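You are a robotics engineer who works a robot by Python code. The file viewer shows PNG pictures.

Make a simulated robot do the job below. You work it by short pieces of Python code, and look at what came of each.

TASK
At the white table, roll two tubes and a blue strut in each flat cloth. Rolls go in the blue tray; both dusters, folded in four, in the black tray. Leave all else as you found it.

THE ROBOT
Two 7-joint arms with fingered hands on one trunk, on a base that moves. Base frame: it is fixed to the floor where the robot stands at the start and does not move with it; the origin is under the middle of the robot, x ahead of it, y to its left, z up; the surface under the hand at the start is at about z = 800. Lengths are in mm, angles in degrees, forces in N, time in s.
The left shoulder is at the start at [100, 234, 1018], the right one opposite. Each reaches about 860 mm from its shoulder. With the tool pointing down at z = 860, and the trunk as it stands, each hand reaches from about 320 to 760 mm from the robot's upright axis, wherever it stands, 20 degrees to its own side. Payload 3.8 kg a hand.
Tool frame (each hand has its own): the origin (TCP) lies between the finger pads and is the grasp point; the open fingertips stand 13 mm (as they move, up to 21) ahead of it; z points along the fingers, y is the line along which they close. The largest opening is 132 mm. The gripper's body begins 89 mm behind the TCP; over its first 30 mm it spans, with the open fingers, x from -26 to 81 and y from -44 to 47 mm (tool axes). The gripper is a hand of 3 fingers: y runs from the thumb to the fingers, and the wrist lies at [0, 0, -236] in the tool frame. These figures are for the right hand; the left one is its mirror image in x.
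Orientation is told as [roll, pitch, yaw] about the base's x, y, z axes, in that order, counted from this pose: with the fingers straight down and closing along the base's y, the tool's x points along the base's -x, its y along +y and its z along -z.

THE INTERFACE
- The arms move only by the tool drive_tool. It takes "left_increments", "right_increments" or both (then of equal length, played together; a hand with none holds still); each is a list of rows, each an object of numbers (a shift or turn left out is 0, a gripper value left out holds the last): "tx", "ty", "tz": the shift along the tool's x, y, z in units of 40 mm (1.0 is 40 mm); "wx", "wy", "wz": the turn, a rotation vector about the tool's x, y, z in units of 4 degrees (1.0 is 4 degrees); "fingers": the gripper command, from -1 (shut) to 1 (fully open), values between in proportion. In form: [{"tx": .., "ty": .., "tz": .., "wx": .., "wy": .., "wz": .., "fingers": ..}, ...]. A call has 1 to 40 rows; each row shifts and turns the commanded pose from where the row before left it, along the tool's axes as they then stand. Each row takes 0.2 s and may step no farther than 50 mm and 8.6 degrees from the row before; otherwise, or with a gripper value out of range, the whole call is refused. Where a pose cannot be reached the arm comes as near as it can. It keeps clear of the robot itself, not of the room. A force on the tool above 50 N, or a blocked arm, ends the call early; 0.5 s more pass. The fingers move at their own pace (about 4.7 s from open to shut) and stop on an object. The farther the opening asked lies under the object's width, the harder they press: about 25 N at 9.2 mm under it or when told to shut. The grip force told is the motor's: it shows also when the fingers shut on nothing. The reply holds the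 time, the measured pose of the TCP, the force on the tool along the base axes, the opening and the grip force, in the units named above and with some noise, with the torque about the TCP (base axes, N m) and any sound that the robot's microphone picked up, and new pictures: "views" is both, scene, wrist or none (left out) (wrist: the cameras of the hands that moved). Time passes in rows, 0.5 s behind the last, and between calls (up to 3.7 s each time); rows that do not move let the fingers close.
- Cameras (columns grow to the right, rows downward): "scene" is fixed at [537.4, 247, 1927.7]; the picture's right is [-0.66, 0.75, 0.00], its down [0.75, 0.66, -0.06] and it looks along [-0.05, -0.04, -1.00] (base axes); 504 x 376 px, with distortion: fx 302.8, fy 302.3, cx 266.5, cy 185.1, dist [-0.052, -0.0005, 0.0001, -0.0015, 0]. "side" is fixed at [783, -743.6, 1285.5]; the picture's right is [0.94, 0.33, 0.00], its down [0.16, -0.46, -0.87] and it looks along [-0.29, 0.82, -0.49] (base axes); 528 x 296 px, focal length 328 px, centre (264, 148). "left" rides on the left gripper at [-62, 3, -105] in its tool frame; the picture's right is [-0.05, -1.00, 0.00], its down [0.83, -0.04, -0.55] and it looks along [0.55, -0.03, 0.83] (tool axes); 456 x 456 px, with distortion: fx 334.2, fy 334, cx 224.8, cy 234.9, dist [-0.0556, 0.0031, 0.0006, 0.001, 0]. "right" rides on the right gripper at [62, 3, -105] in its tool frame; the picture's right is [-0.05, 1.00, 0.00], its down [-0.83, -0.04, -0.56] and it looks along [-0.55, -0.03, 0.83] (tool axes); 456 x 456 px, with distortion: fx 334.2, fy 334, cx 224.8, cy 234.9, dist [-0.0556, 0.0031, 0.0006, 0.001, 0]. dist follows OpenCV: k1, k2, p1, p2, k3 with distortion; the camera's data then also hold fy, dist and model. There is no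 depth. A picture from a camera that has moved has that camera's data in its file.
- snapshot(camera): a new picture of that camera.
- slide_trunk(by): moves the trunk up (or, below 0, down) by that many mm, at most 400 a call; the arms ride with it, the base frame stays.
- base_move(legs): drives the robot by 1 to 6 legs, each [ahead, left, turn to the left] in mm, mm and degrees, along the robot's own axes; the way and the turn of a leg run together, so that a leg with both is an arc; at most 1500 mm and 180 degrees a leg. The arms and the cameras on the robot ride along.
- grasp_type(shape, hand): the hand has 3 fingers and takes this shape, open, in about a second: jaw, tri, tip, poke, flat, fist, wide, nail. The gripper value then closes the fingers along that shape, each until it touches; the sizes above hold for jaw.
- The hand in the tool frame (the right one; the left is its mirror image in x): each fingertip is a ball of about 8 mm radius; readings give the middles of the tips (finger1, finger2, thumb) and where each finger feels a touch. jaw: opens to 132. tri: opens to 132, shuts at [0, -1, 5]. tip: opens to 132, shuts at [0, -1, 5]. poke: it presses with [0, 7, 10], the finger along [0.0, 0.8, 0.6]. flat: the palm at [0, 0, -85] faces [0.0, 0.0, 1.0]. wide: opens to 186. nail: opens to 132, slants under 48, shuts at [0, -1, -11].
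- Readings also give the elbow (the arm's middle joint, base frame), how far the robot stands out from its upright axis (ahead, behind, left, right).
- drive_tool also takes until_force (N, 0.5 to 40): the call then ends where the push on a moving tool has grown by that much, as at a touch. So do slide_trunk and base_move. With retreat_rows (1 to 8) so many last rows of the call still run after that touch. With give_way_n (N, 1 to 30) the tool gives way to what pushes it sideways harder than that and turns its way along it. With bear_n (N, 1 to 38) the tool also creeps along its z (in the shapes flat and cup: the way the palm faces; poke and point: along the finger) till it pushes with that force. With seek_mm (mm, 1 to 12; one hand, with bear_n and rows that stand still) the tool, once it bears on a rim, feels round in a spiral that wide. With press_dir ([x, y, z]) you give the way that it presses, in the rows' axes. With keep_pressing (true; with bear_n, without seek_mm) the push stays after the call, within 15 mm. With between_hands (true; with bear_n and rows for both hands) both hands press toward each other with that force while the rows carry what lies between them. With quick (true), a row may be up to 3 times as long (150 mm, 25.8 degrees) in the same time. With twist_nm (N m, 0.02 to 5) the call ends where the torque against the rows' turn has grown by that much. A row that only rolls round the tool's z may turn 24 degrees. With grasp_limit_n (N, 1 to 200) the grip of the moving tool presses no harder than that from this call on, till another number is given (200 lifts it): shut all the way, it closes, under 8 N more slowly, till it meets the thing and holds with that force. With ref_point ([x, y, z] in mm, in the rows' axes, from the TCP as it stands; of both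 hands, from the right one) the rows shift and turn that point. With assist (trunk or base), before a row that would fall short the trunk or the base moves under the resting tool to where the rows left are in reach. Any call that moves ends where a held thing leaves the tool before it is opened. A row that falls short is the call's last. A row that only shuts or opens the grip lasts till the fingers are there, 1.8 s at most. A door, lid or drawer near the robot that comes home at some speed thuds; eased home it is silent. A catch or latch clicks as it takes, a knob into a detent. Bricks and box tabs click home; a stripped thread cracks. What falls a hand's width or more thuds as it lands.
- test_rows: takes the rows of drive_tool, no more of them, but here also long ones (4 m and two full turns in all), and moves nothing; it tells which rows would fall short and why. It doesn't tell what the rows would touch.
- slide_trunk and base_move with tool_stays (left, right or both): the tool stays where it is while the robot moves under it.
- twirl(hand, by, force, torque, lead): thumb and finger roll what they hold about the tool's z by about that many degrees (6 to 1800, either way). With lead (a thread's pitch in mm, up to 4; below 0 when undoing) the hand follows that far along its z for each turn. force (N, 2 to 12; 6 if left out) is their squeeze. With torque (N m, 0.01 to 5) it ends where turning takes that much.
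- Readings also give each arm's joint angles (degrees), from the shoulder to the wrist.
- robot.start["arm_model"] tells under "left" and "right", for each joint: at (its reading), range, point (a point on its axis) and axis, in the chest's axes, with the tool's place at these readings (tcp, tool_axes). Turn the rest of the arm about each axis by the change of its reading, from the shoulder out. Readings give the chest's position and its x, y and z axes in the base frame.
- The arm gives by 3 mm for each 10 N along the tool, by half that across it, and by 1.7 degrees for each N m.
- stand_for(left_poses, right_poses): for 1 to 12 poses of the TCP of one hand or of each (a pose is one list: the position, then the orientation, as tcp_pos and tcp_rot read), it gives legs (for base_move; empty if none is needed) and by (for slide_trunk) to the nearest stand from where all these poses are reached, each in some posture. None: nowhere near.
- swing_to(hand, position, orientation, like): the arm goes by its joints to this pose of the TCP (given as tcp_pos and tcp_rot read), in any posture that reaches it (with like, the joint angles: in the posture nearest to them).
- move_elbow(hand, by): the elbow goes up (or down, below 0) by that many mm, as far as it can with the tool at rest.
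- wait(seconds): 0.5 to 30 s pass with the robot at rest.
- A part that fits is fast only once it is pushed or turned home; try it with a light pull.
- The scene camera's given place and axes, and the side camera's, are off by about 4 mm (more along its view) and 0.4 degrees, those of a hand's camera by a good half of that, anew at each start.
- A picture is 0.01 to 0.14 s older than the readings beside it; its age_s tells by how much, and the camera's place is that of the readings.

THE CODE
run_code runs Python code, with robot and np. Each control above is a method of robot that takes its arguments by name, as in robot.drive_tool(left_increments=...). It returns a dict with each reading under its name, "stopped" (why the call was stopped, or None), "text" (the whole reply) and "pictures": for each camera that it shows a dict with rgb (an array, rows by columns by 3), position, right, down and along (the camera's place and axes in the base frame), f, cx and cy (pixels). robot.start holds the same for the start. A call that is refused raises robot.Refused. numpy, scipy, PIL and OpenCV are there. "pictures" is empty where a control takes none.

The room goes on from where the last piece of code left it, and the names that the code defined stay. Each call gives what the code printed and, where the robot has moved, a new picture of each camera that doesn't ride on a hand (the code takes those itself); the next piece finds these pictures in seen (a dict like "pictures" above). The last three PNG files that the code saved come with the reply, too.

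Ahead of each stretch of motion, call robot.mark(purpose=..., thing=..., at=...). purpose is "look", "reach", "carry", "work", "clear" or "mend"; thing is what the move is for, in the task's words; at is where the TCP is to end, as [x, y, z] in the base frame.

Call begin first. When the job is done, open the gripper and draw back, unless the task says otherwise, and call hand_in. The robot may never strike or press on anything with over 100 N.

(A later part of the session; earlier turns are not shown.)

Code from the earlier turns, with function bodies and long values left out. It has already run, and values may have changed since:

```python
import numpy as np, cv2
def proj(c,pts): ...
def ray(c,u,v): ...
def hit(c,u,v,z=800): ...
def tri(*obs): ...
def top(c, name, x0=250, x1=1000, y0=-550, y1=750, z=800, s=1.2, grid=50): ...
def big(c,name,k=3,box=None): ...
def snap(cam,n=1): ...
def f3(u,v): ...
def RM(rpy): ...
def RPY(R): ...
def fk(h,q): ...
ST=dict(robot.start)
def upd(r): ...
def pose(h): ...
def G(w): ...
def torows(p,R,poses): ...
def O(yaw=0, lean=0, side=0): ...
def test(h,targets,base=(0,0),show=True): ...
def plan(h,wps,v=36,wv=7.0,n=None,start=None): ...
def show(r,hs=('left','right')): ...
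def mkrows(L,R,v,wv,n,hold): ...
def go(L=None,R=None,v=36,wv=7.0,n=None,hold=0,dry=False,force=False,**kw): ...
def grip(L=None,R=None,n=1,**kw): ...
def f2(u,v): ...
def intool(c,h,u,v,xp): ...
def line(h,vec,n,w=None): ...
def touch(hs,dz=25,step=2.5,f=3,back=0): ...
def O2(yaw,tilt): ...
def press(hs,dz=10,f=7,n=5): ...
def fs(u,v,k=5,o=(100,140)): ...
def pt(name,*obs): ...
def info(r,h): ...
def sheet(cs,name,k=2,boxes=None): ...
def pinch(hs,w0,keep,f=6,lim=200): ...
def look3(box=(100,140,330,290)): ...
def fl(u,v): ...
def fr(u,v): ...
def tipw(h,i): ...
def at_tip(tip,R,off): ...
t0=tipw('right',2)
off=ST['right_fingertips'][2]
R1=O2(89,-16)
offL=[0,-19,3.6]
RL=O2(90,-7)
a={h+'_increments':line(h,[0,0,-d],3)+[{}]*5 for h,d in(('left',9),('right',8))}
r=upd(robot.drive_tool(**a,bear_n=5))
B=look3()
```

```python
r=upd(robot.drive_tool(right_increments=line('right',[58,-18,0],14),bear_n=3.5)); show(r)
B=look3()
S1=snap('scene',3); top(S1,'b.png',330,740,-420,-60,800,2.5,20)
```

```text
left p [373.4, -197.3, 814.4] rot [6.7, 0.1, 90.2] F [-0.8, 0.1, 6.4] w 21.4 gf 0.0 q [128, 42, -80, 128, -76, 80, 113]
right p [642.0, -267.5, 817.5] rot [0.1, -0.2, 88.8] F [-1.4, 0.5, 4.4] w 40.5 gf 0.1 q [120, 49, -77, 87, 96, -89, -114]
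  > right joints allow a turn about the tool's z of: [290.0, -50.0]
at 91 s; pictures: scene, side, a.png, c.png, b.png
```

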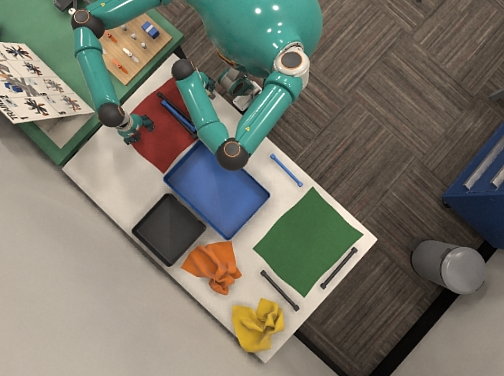

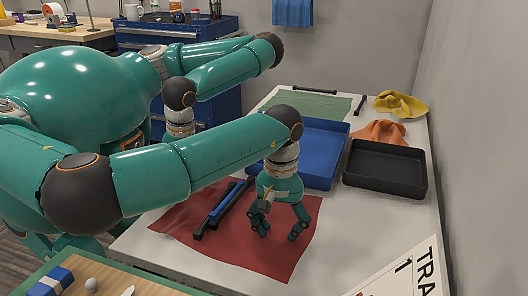

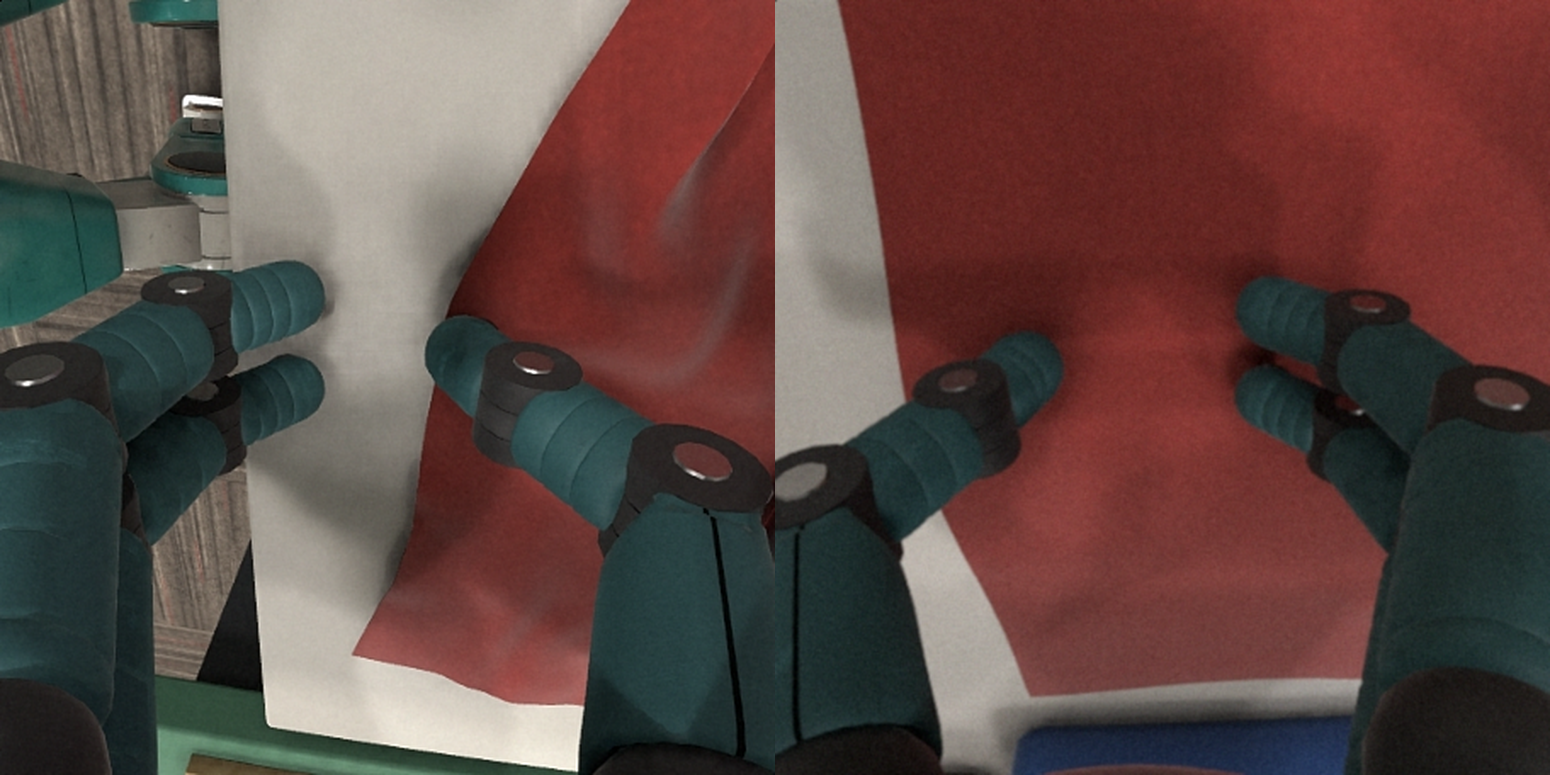

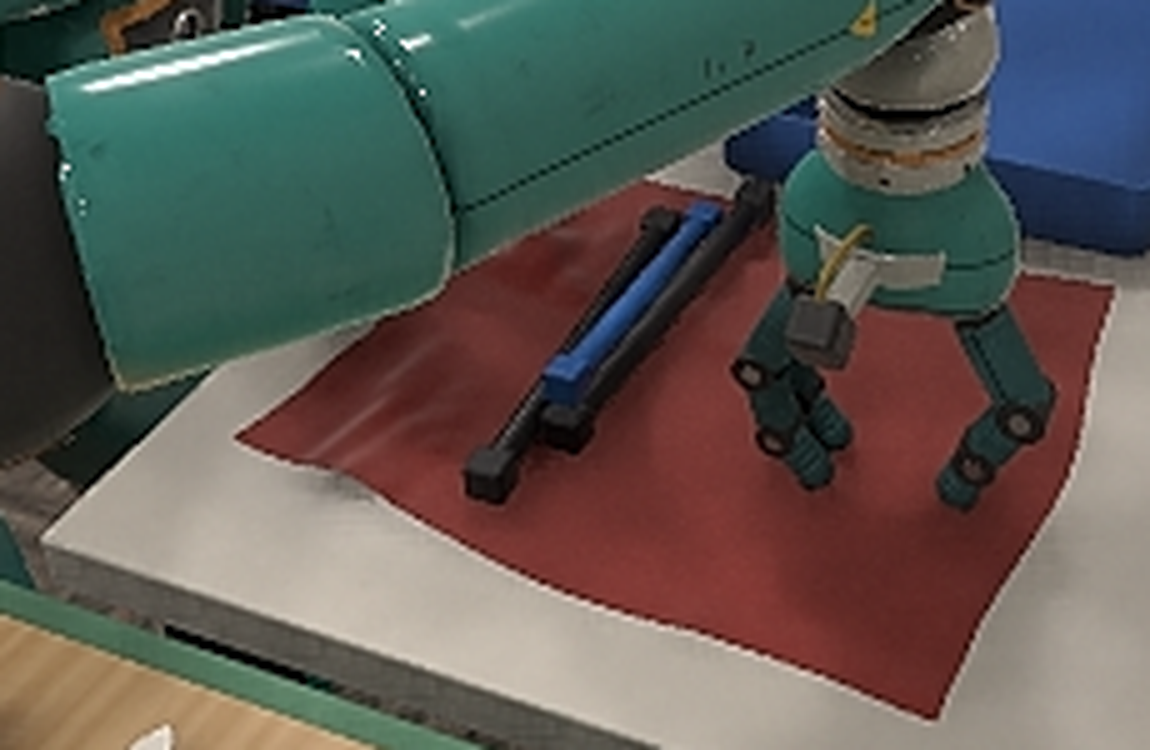

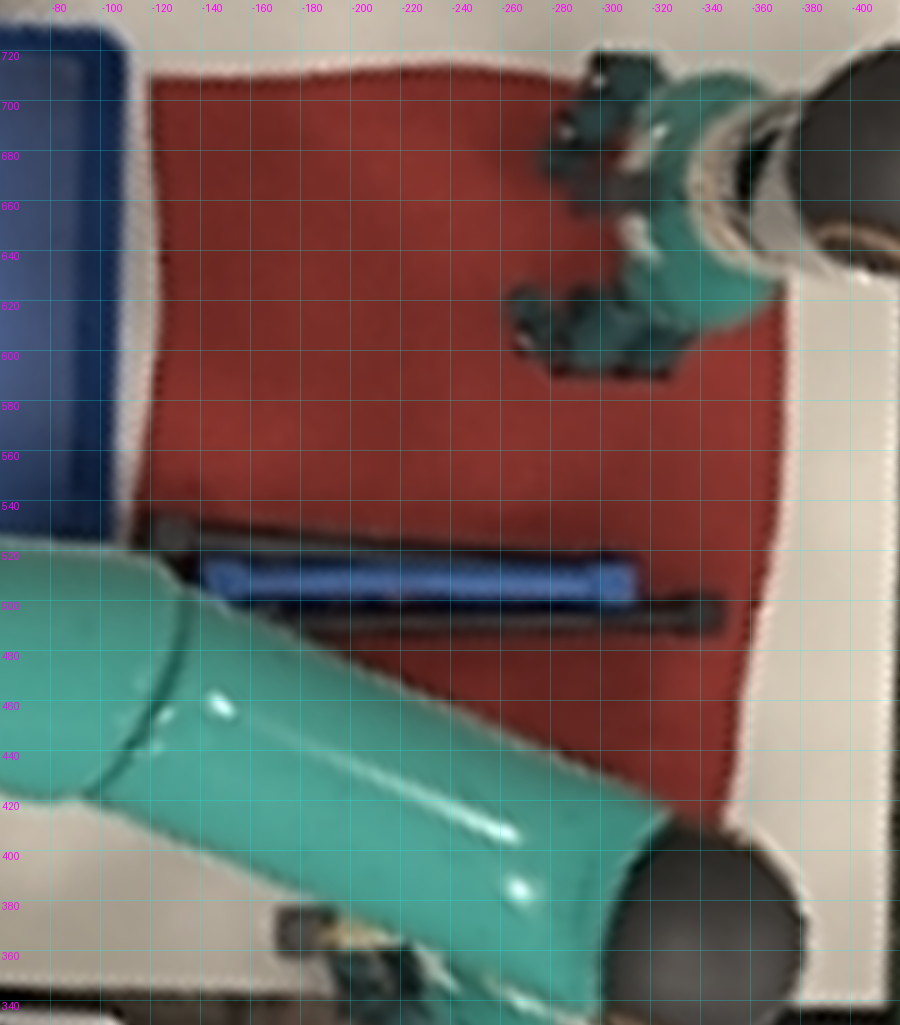

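```python
go(L=[([374,-195,836],O2(90,-7),22),([405,-130,845],O2(90,-7),22)])
L4=snap('left',2); big(L4,'a.png',2); top(L4,'b.png',330,560,-380,-60,799,3,20)
```

```text
left p [405.1, -129.6, 843.1] rot [7.4, 0.2, 90.2] F [-0.1, 0.0, 0.5] w 21.6 gf 0.1 q [126, 57, -76, 131, -71, 84, 101]
  > left joints allow a turn about the tool's z of: [280.0, -90.0]
at 93 s; pictures: scene, side, a.png, b.png
```

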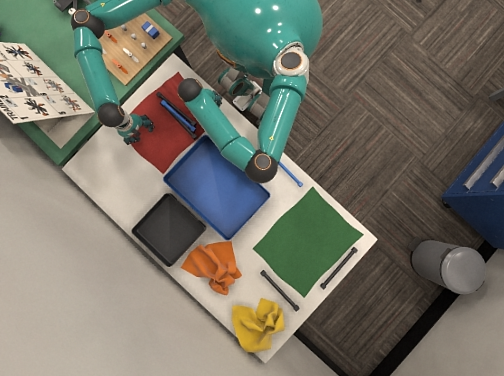

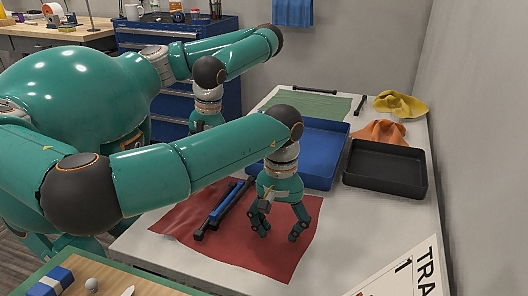

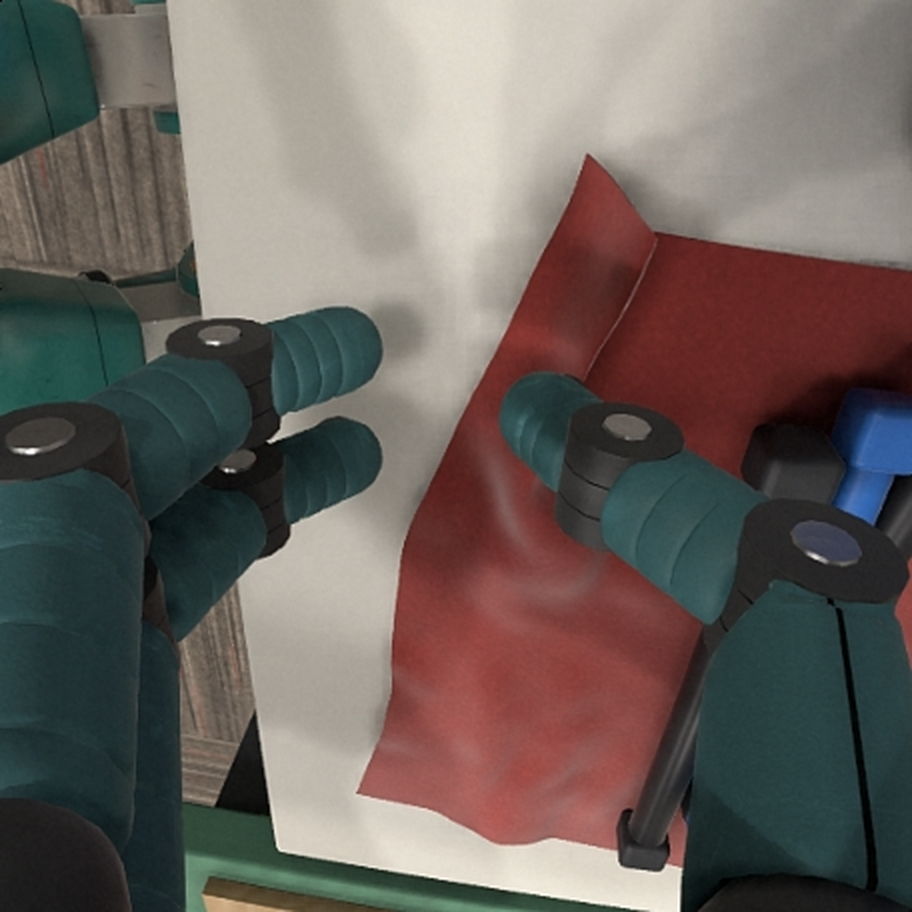

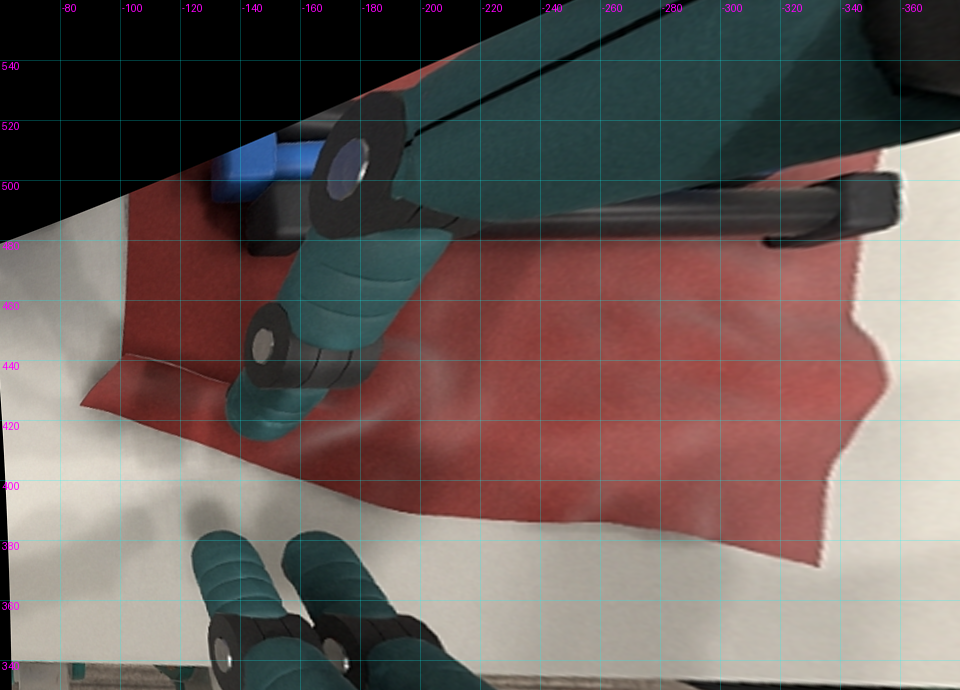

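```python
go(L=[(at_tip([416,-127,816],RL,offL),RL,22)],n=3)
r=upd(robot.drive_tool(left_increments=line('left',[0,0,-7],2)+[{}]*4,bear_n=3)); show(r,['left'])
r=upd(robot.drive_tool(left_increments=line('left',[-28,3,0],6),bear_n=3)); show(r,['left'])
robot.mark(purpose='mend',thing='blue strut lying across the tubes',at=[508,-262,832])
go(L=[([372,-122,838],O2(90,-7),26),([420,-90,875],O2(90,0),26)],R=[([640,-267,845],O2(89,0),26),([560,-263,868],O2(90,0),26),([510,-260,858],O2(90,0),26)])
L4=snap('left',2);R4=snap('right',3); big(R4,'a.png',2); top(L4,'b.png',350,580,-380,-60,803,3,20); top(R4,'c.png',430,580,-380,-100,815,3,20)
```

```text
left p [397.7, -126.7, 821.5] rot [7.0, -0.2, 89.7] F [0.1, 0.1, 0.3] w 21.6 gf 0.0 q [124, 56, -77, 134, -75, 83, 103]
  > left joints allow a turn about the tool's z of: [280.0, -70.0]
left p [397.9, -127.4, 814.4] rot [6.8, -0.2, 89.7] F [0.1, 0.4, 3.5] w 21.4 gf 0.0 q [123, 56, -78, 134, -76, 83, 103]
  > left joints allow a turn about the tool's z of: [280.0, -70.0]
left p [369.9, -124.0, 815.4] rot [6.8, -0.2, 89.7] F [1.1, 0.1, 2.3] w 21.0 gf 0.1 q [123, 56, -77, 139, -76, 82, 109]
  > left joints allow a turn about the tool's z of: [280.0, -80.0]
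left p [420.4, -89.1, 874.5] rot [0.5, 0.1, 90.0] F [-0.1, 0.1, 0.1] w 26.7 gf 0.1 q [128, 66, -71, 136, -71, 88, 99]
right p [510.5, -261.3, 856.1] rot [-0.1, 0.0, 90.0] F [-0.3, -0.2, -0.1] w 27.1 gf 0.0 q [124, 57, -74, 117, 102, -90, -92]
  > left joints allow a turn about the tool's z of: [270.0, -80.0]
  > right joints allow a turn about the tool's z of: [270.0, -80.0]
at 99 s; pictures: scene, side, a.png, b.png, c.png
```

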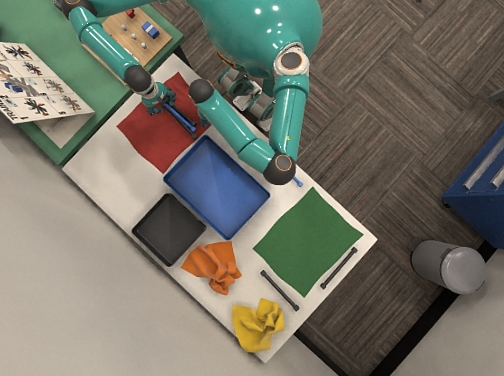

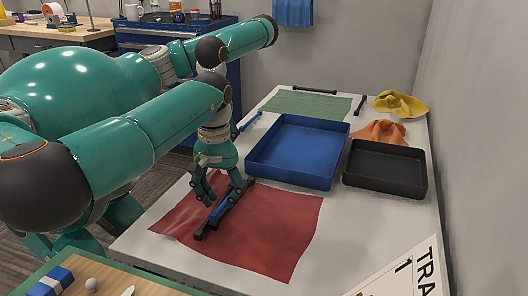

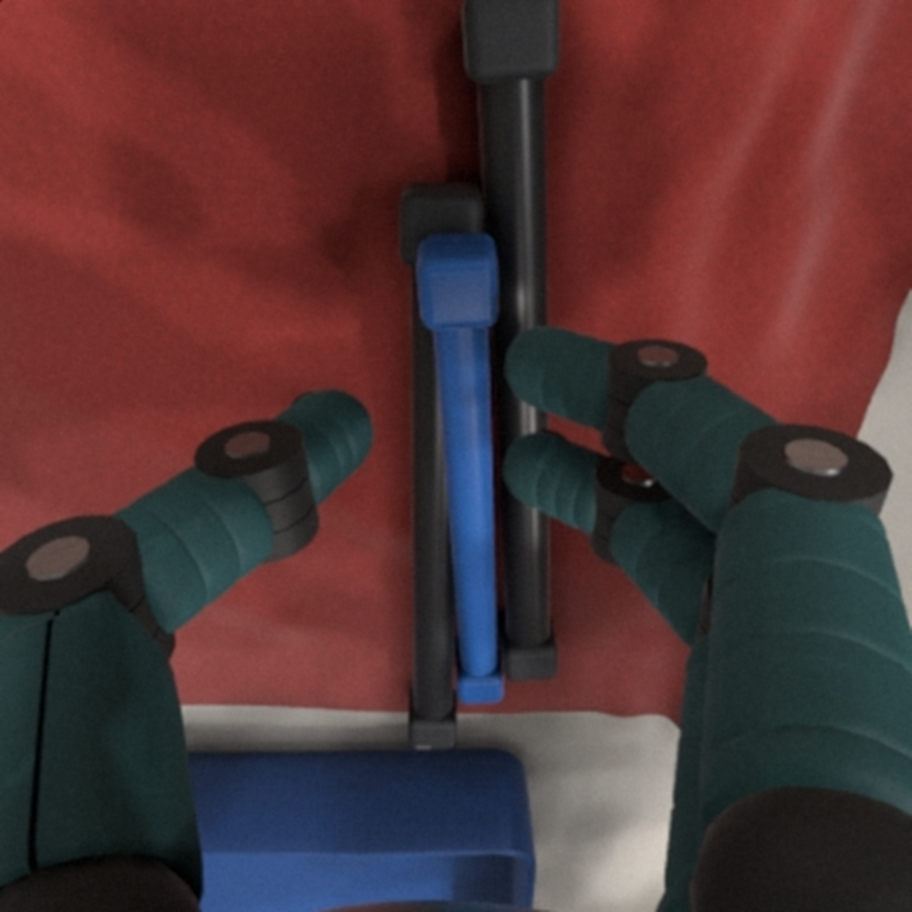

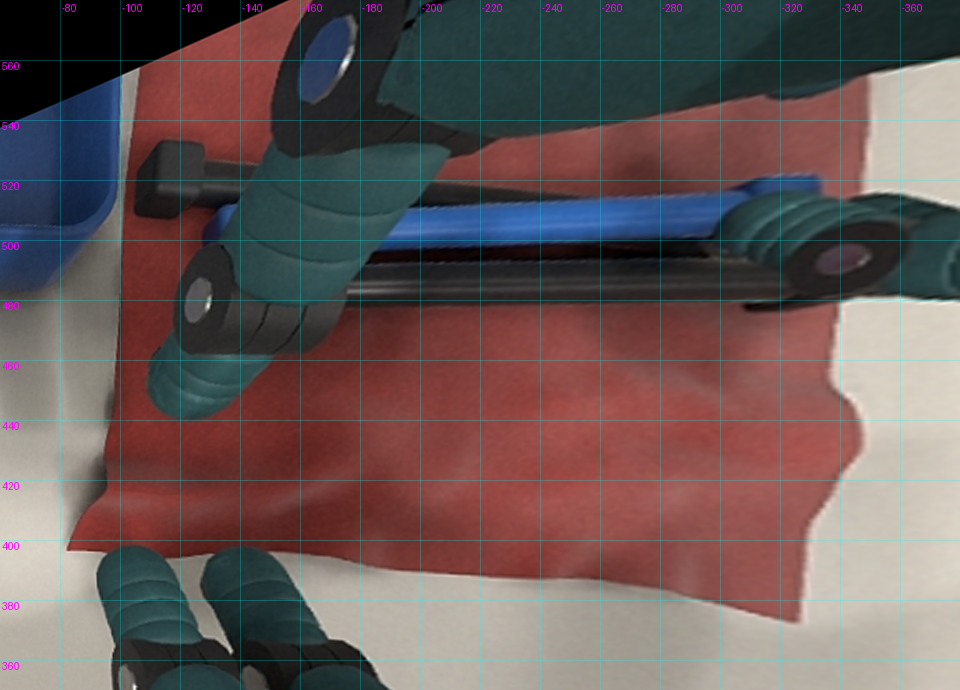

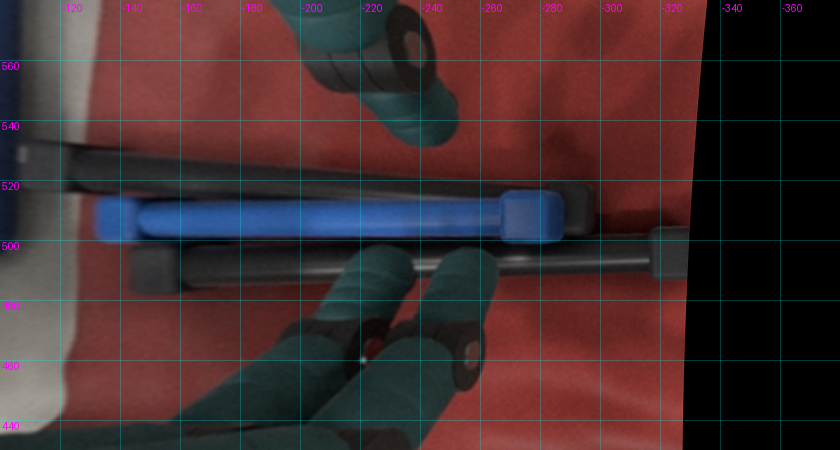

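```python
p,R=pose('right')
rows=torows(p,R,[(p+(np.array([507.7,-254,836])-p)*k,R,22) for k in (.25,.5,.75,1)])+line('right',[0,0,-9],5)+line('right',[0,0,0.7],1)
r=upd(robot.drive_tool(right_increments=rows,until_force=1.5,retreat_rows=1)); show(r,['right'])
r=grip(R=0,grasp_limit_n=12); info(r,'right')
r=go(R=[([508,-254,862],O2(90,0),None)],v=15); info(r,'right')
B=look3()
```

```text
right p [507.2, -254.0, 833.5] rot [0.1, 0.0, 90.0] F [0.1, 0.1, -0.3] w 21.8 gf 0.0 q [122, 55, -75, 117, 99, -89, -90]
  > right joints allow a turn about the tool's z of: [280.0, -80.0]
  > a touch in row 8; it went on from row 10
right p [507.2, -254.0, 833.5] rot [0.1, 0.0, 90.0] F [0.1, 0.0, -0.3] w 8.0 gf 11.8 q [122, 55, -75, 117, 99, -89, -90]
  > right joints allow a turn about the tool's z of: [280.0, -80.0]
   tips [[12.6, 11.8, 4.8], [-12.2, 12.3, 5.6], [-0.4, -11.7, 3.6]] touch [[10.7, 6.2, 5.6], [-10.6, 5.2, 6.8], [0.1, -5.7, 6.6]] t 102.7
STOPPED stopped in row 3 (right hand): the held thing left the tool; the commanded pose is now the measured one
right p [507.9, -253.5, 862.1] rot [0.0, 0.0, 90.0] F [-0.1, 0.1, -0.3] w 0.4 gf 0.1 q [124, 56, -73, 116, 102, -91, -91]
  > right joints allow a turn about the tool's z of: [270.0, -80.0]
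  > stopped in row 3 (right hand): the held thing left the tool; the commanded pose is now the measured one
   tips [[12.0, 5.3, 4.4], [-12.3, 7.2, 3.4], [-0.2, -5.9, 2.6]] touch None t 103.7
at 104 s; pictures: scene, side, a.png, c.png
```

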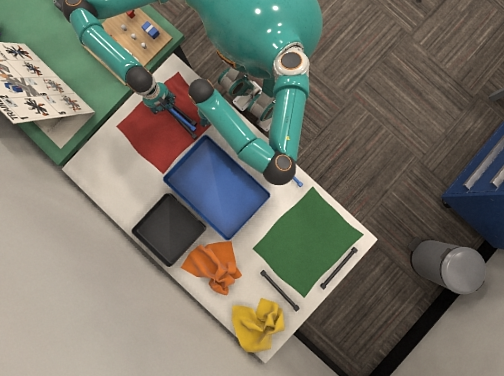

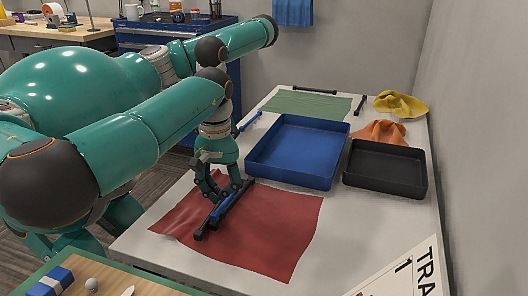

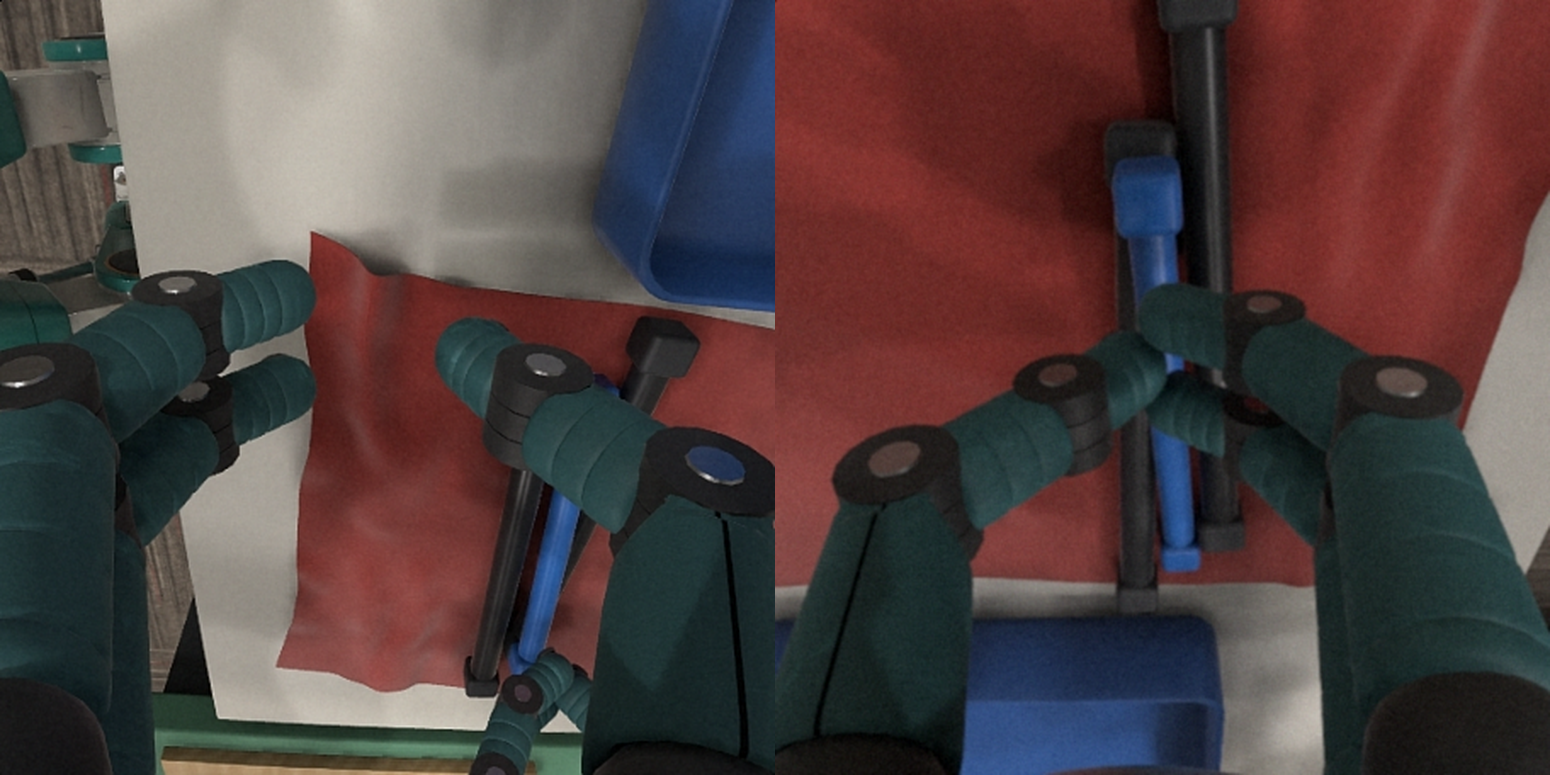

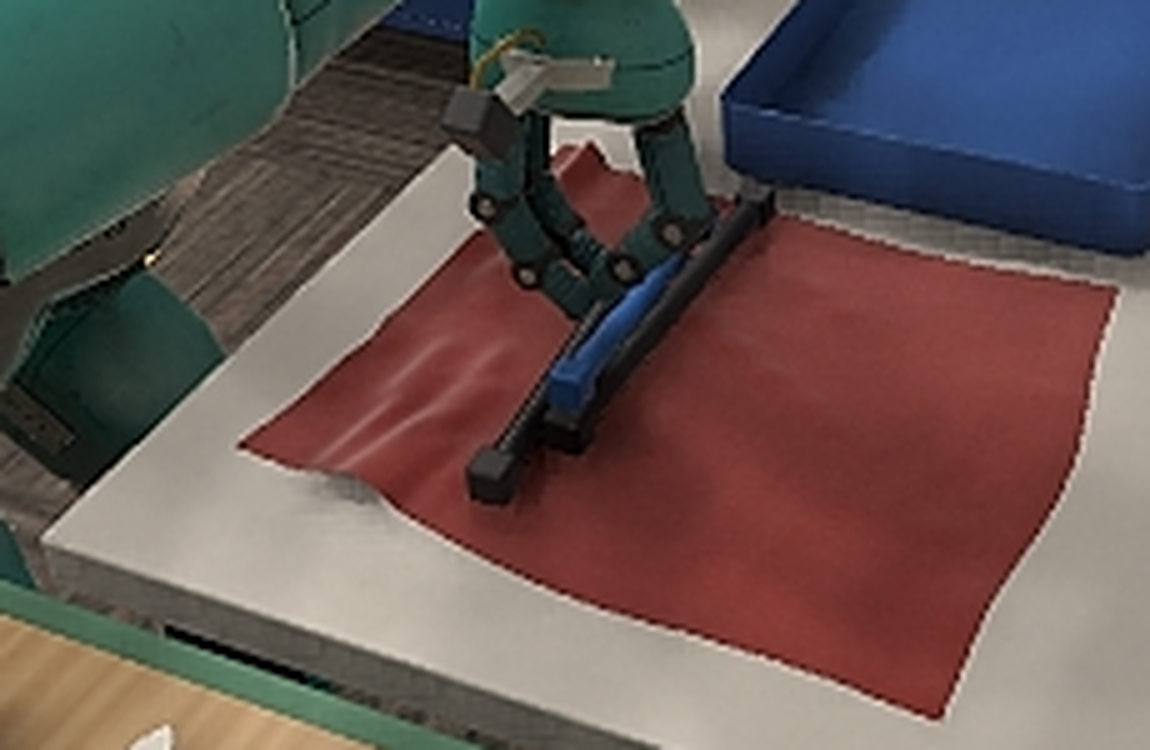

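```python
c=hit(R4,*f2(512,36),820); c2=hit(R4,*f2(532,664),820); print(c,c2)
print('side edge',hit(R4,*f2(560,712),803))
robot.mark(purpose='mend',thing='near tube, lying off centre',at=[c[0],c[1],817])
go(R=[([500,-300,858],O2(91,0),30),([c[0],c[1],835],O2(91,0),30)],n=6)
R5=snap('right',2); big(R5,'a.png',2); top(R5,'c.png',430,580,-380,-100,820,3,20)
```

```text
[ 495.90075237 -323.53639269  820.        ] [ 490.30843489 -156.74668102  820.        ]
side edge [ 477.36007953 -108.65237414  803.        ]
right p [495.4, -323.5, 834.9] rot [-0.1, -0.1, 90.9] F [-0.3, -0.1, -0.2] w 27.7 gf 0.0 q [118, 68, -72, 126, 100, -89, -96]
  > right joints allow a turn about the tool's z of: [270.0, -70.0]
at 105 s; pictures: scene, side, a.png, c.png
```

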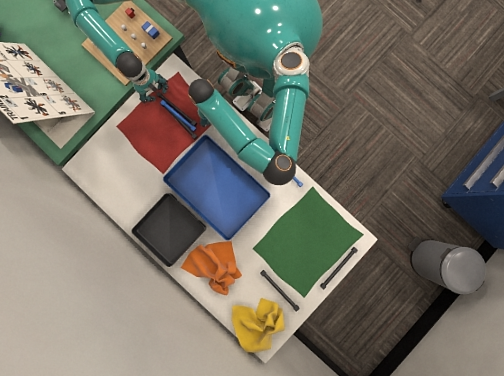

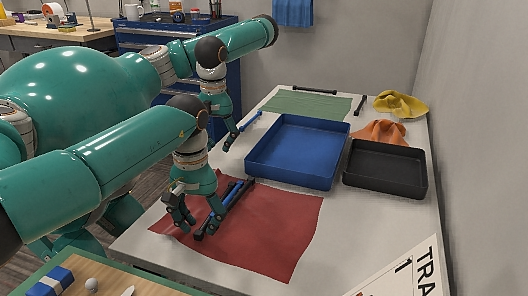

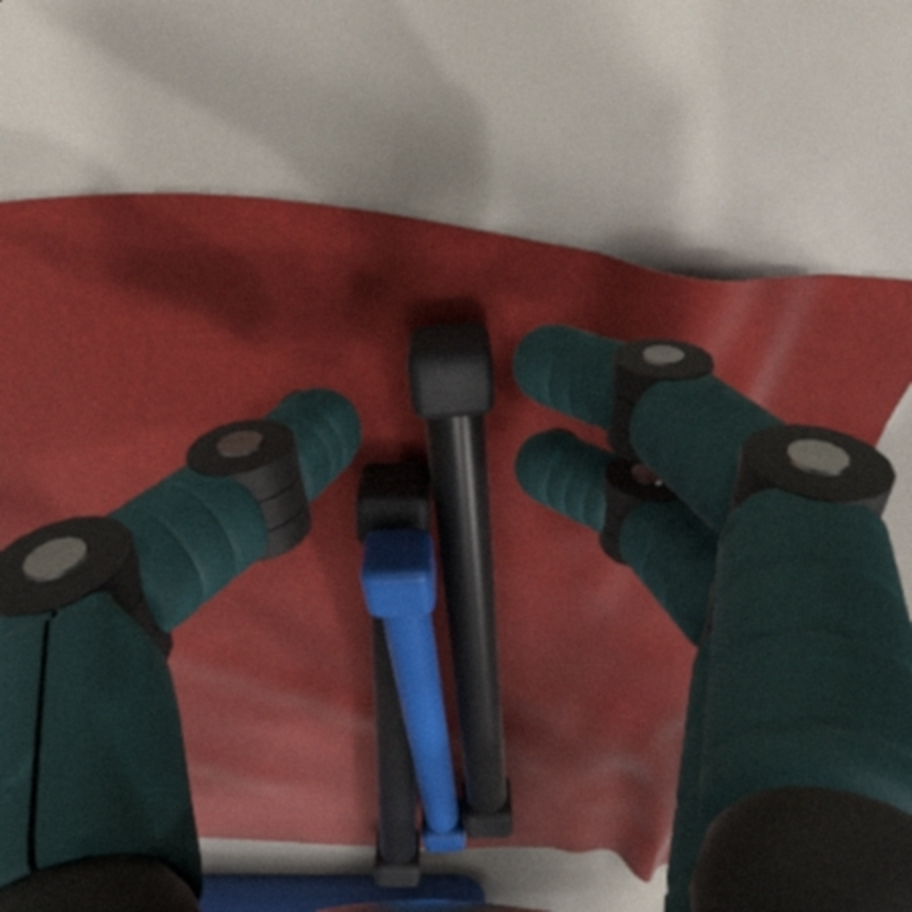

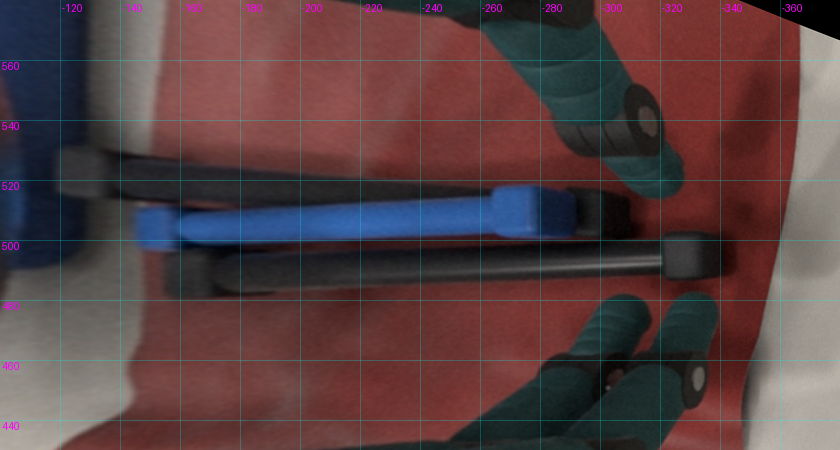

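```python
pt('cap inner top edge',(R4,*f2(513,79)),(R5,*f2(453,416)))
pt('near tube L cap outer top edge',(R4,*f2(532,679)),(R5,*f2(488,834)))
pt('far tube R cap outer top edge',(R4,*f2(440,186)),(R5,*f2(395,466)))
pt('strut R cap inner top edge',(R4,*f2(460,328)),(R5,*f2(400,615)))
for uv in[(430,218),(560,245),(700,280),(200,194)]: print(hit(R5,*f2(*uv),803).round(1))
```

```text
cap inner top edge [ 495.  -316.2  812. ] [0.1 0.1]
near tube L cap outer top edge [ 488.6 -135.9  809.2] [0.3 0.3]
far tube R cap outer top edge [ 510.6 -294.4  797.7] [0.3 0.3]
strut R cap inner top edge [ 508.4 -271.6  827.3] [0.7 0.7]
[ 498.  -355.7  803. ]
[ 472.2 -349.5  803. ]
[ 442.8 -341.5  803. ]
[ 542.4 -362.4  803. ]
at 105 s; pictures: none, as the robot has not moved
```

```python
p,R=pose('right')
rows=torows(p,R,[(p+(np.array([495,-321,822])-p)*k,R,28) for k in (.33,.66,1)])+line('right',[0,0,-9],5)+line('right',[0,0,1.2],1)
r=upd(robot.drive_tool(right_increments=rows,until_force=2,retreat_rows=1)); show(r,['right'])
r=grip(R=0,grasp_limit_n=16); info(r,'right')
p,R=pose('right')
r=go(R=[(p+[-6,0,5],R,None),(p+[-20,2,12],R,None)],v=7); info(r,'right')
B=look3()
```

```text
right p [495.3, -321.2, 818.1] rot [0.0, 0.0, 90.8] F [-0.2, -0.4, -0.4] w 26.2 gf 0.1 q [117, 67, -74, 126, 97, -87, -96]
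  > right joints allow a turn about the tool's z of: [270.0, -70.0]
  > a touch in row 8; it went on from row 9
right p [495.4, -321.3, 818.2] rot [0.0, 0.0, 90.8] F [-0.3, -0.4, -0.5] w 12.0 gf 15.8 q [117, 67, -74, 126, 97, -87, -96]
  > right joints allow a turn about the tool's z of: [270.0, -70.0]
   tips [[11.7, 14.5, 5.0], [-11.9, 12.6, 5.1], [0.1, -15.2, 3.8]] touch [[10.9, 9.1, 5.5], [-11.5, 8.5, 5.7], [0.6, -9.0, 4.2]] t 109.4
right p [475.4, -319.2, 830.3] rot [0.0, 0.0, 90.8] F [0.1, -0.5, -0.7] w 11.8 gf 16.2 q [118, 68, -72, 130, 99, -88, -92]
  > right joints allow a turn about the tool's z of: [260.0, -80.0]
   tips [[11.7, 14.5, 5.0], [-11.9, 12.6, 5.1], [0.1, -15.2, 3.8]] touch [[11.0, 9.0, 6.1], [-12.3, 7.8, 6.2], [-0.3, -8.6, 4.2]] t 110.9
at 111 s; pictures: scene, side, a.png, c.png
```

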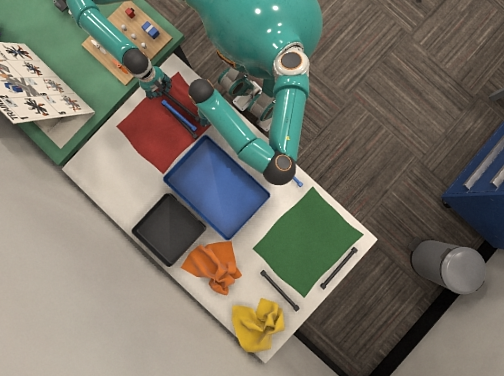

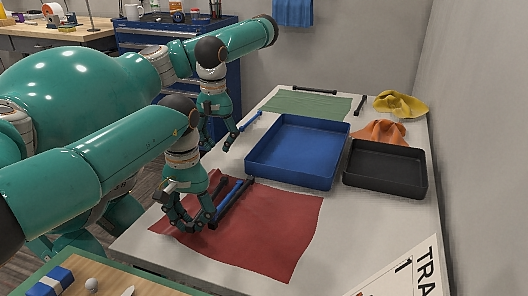

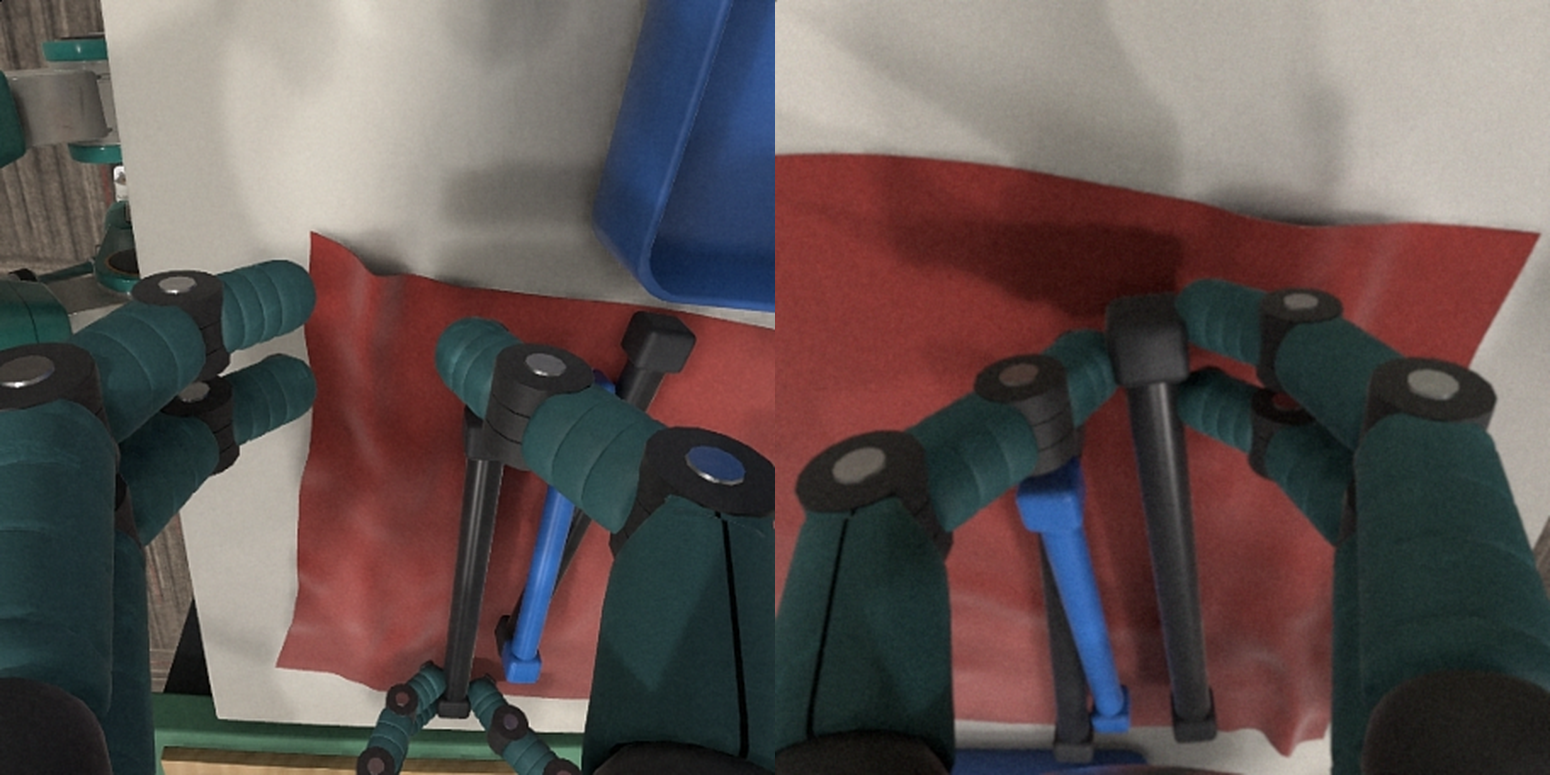

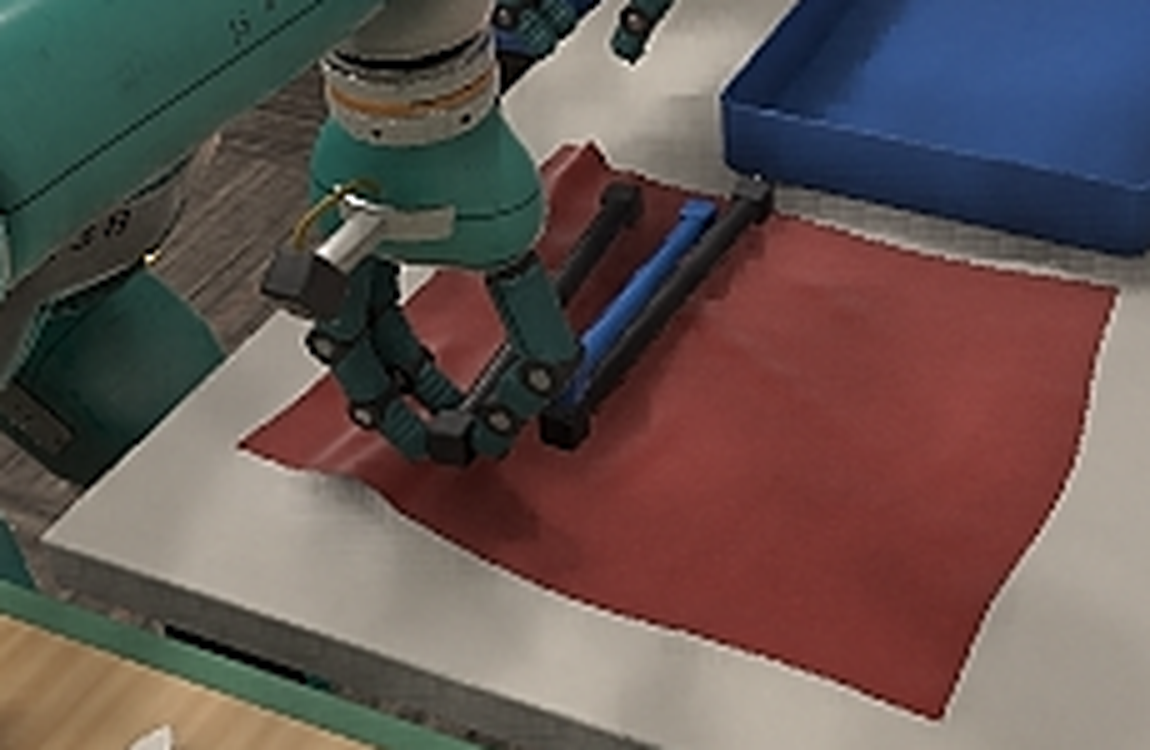

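```python
go(R=[([458,-304,828],O2(87.5,0),None),([455,-302,818.5],O2(87,0),None)],v=12)
grip(R=24)
robot.mark(purpose='mend',thing='blue strut lying across the far tube',at=[506,-250,827])
go(R=[([455,-301,846],O2(88,0),24),([490,-265,856],O2(91,8),24),([503,-250,846],O2(92,12),24)],v=25)
R5=snap('right',2); big(R5,'a.png',2); top(R5,'c.png',430,580,-380,-100,820,3,20)
L5=snap('left',2); top(L5,'b.png',350,580,-380,-60,807,3,20)
```

```text
right p [455.1, -302.2, 819.0] rot [0.3, -0.1, 87.2] F [0.0, 0.0, -0.7] w 11.8 gf 16.5 q [118, 64, -73, 132, 98, -87, -82]
  > right joints allow a turn about the tool's z of: [250.0, -90.0]
right p [455.1, -302.4, 819.1] rot [0.3, -0.2, 87.2] F [-0.1, 0.1, -0.5] w 25.8 gf 0.1 q [118, 64, -73, 132, 98, -87, -83]
  > right joints allow a turn about the tool's z of: [250.0, -90.0]
right p [502.2, -249.5, 845.4] rot [-11.9, 0.3, 92.2] F [-0.2, -0.1, -0.1] w 25.0 gf 0.0 q [124, 55, -75, 127, 89, -90, -82]
  > right joints allow a turn about the tool's z of: [250.0, -90.0]
at 115 s; pictures: scene, side, a.png, c.png, b.png
```

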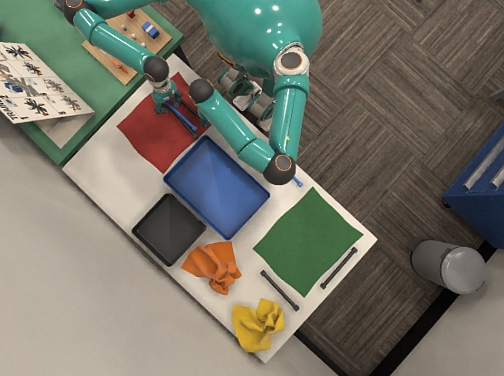

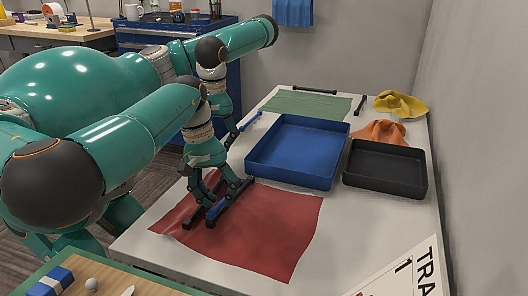

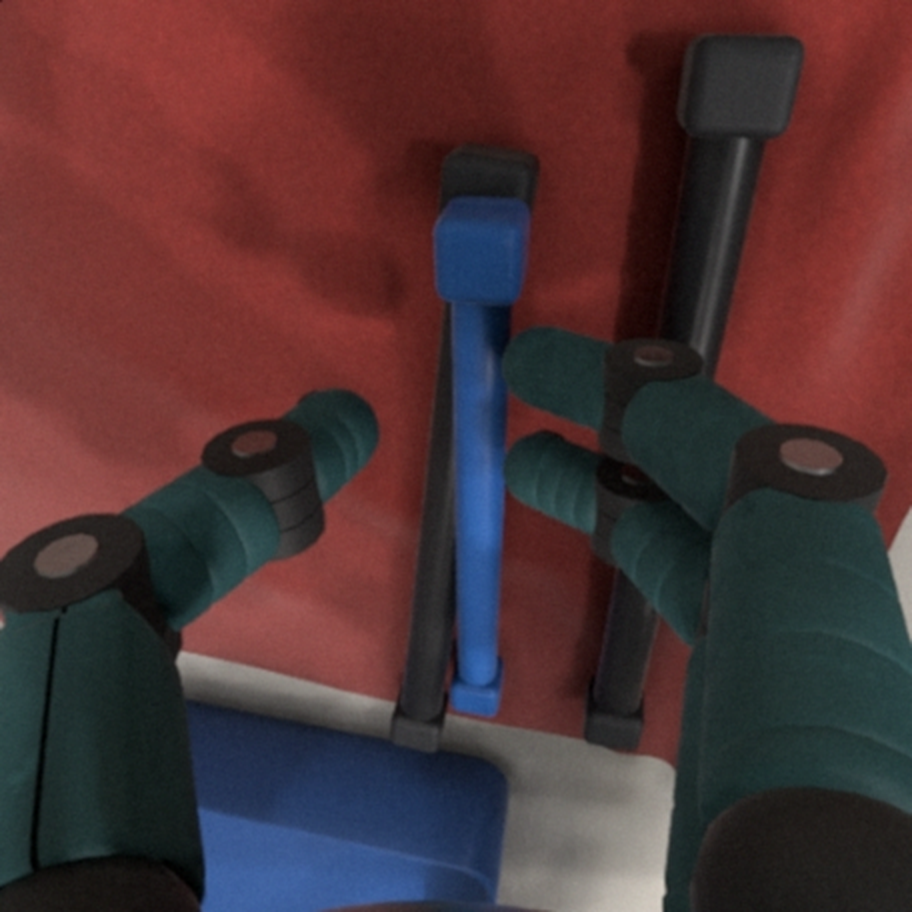

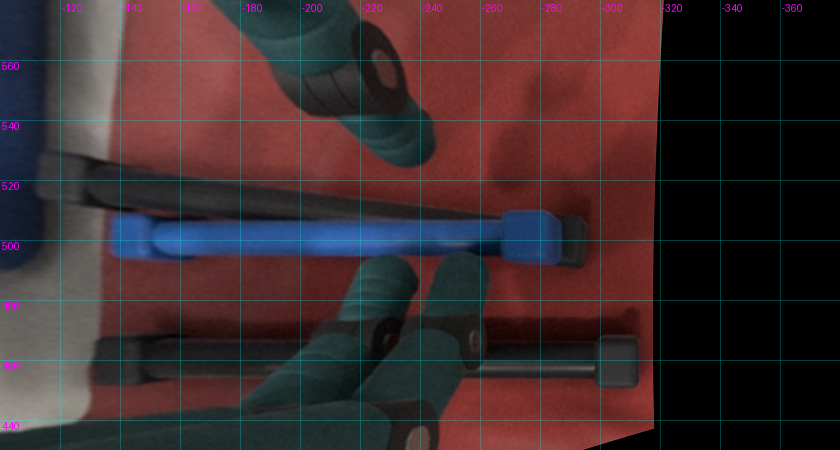

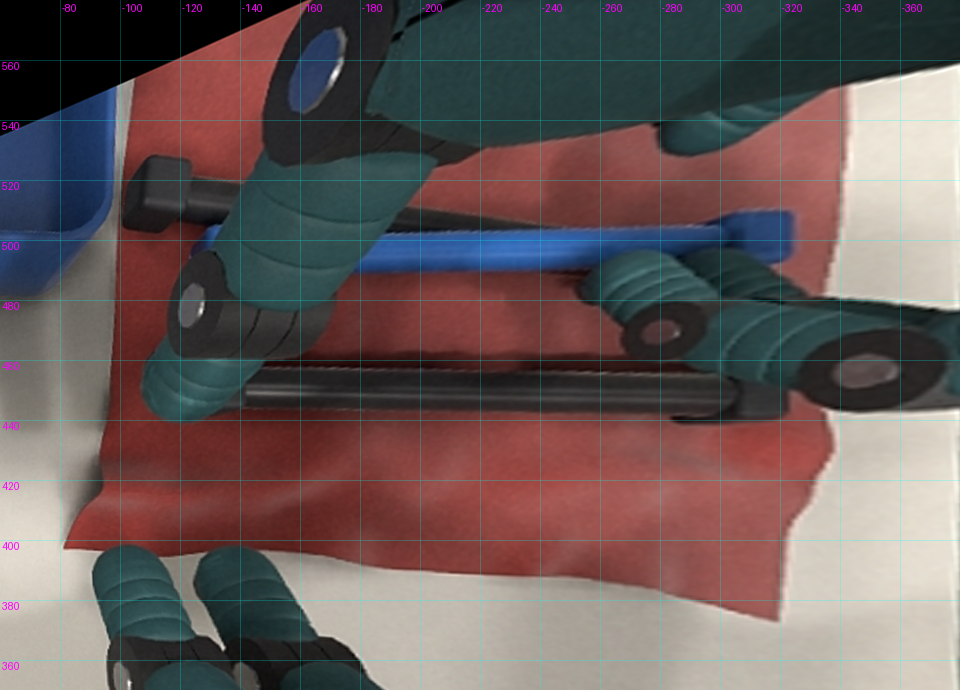

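```python
p,R=pose('right'); R1=O2(90.5,12)
rows=torows(p,R,[(p+(np.array([499.5,-246,829])-p)*k,R1,24) for k in (.25,.5,.75,1)])+line('right',[0,0,-4.5],3)+line('right',[0,0,0.5],1)
r=upd(robot.drive_tool(right_increments=rows,until_force=1.5,retreat_rows=1)); show(r,['right'])
r=grip(R=0,grasp_limit_n=14); info(r,'right')
p,R=pose('right')
r=go(R=[(p+[-4,0,14],R,None)],v=7); info(r,'right')
B=look3()
```

```text
right p [500.0, -246.1, 824.3] rot [-12.3, 0.0, 90.2] F [-0.2, -0.2, -0.2] w 25.0 gf 0.2 q [122, 54, -76, 128, 86, -89, -78]
  > right joints allow a turn about the tool's z of: [250.0, -90.0]
right p [499.7, -245.7, 826.6] rot [-12.4, -0.1, 90.1] F [-0.6, -0.5, 4.2] w 5.7 gf 5.3 q [123, 54, -76, 128, 86, -89, -78]
  > right joints allow a turn about the tool's z of: [250.0, -90.0]
   tips [[12.5, 7.1, 4.5], [-11.7, 7.1, 2.7], [0.1, -6.4, 0.6]] touch [[10.4, 4.8, 12.1], [-12.1, 4.8, 9.2], [-0.4, -6.4, 10.0]] t 118.2
right p [496.3, -246.3, 838.5] rot [-12.3, 0.0, 90.2] F [-0.2, -0.1, -1.1] w 1.9 gf 0.0 q [124, 54, -75, 128, 88, -90, -78]
  > right joints allow a turn about the tool's z of: [250.0, -90.0]
   tips [[11.3, 4.7, 3.1], [-13.2, 6.5, 4.2], [0.4, -4.8, 2.5]] touch [None, [-10.6, 5.3, -2.1], None] t 119.5
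at 120 s; pictures: scene, side, a.png, c.png
```

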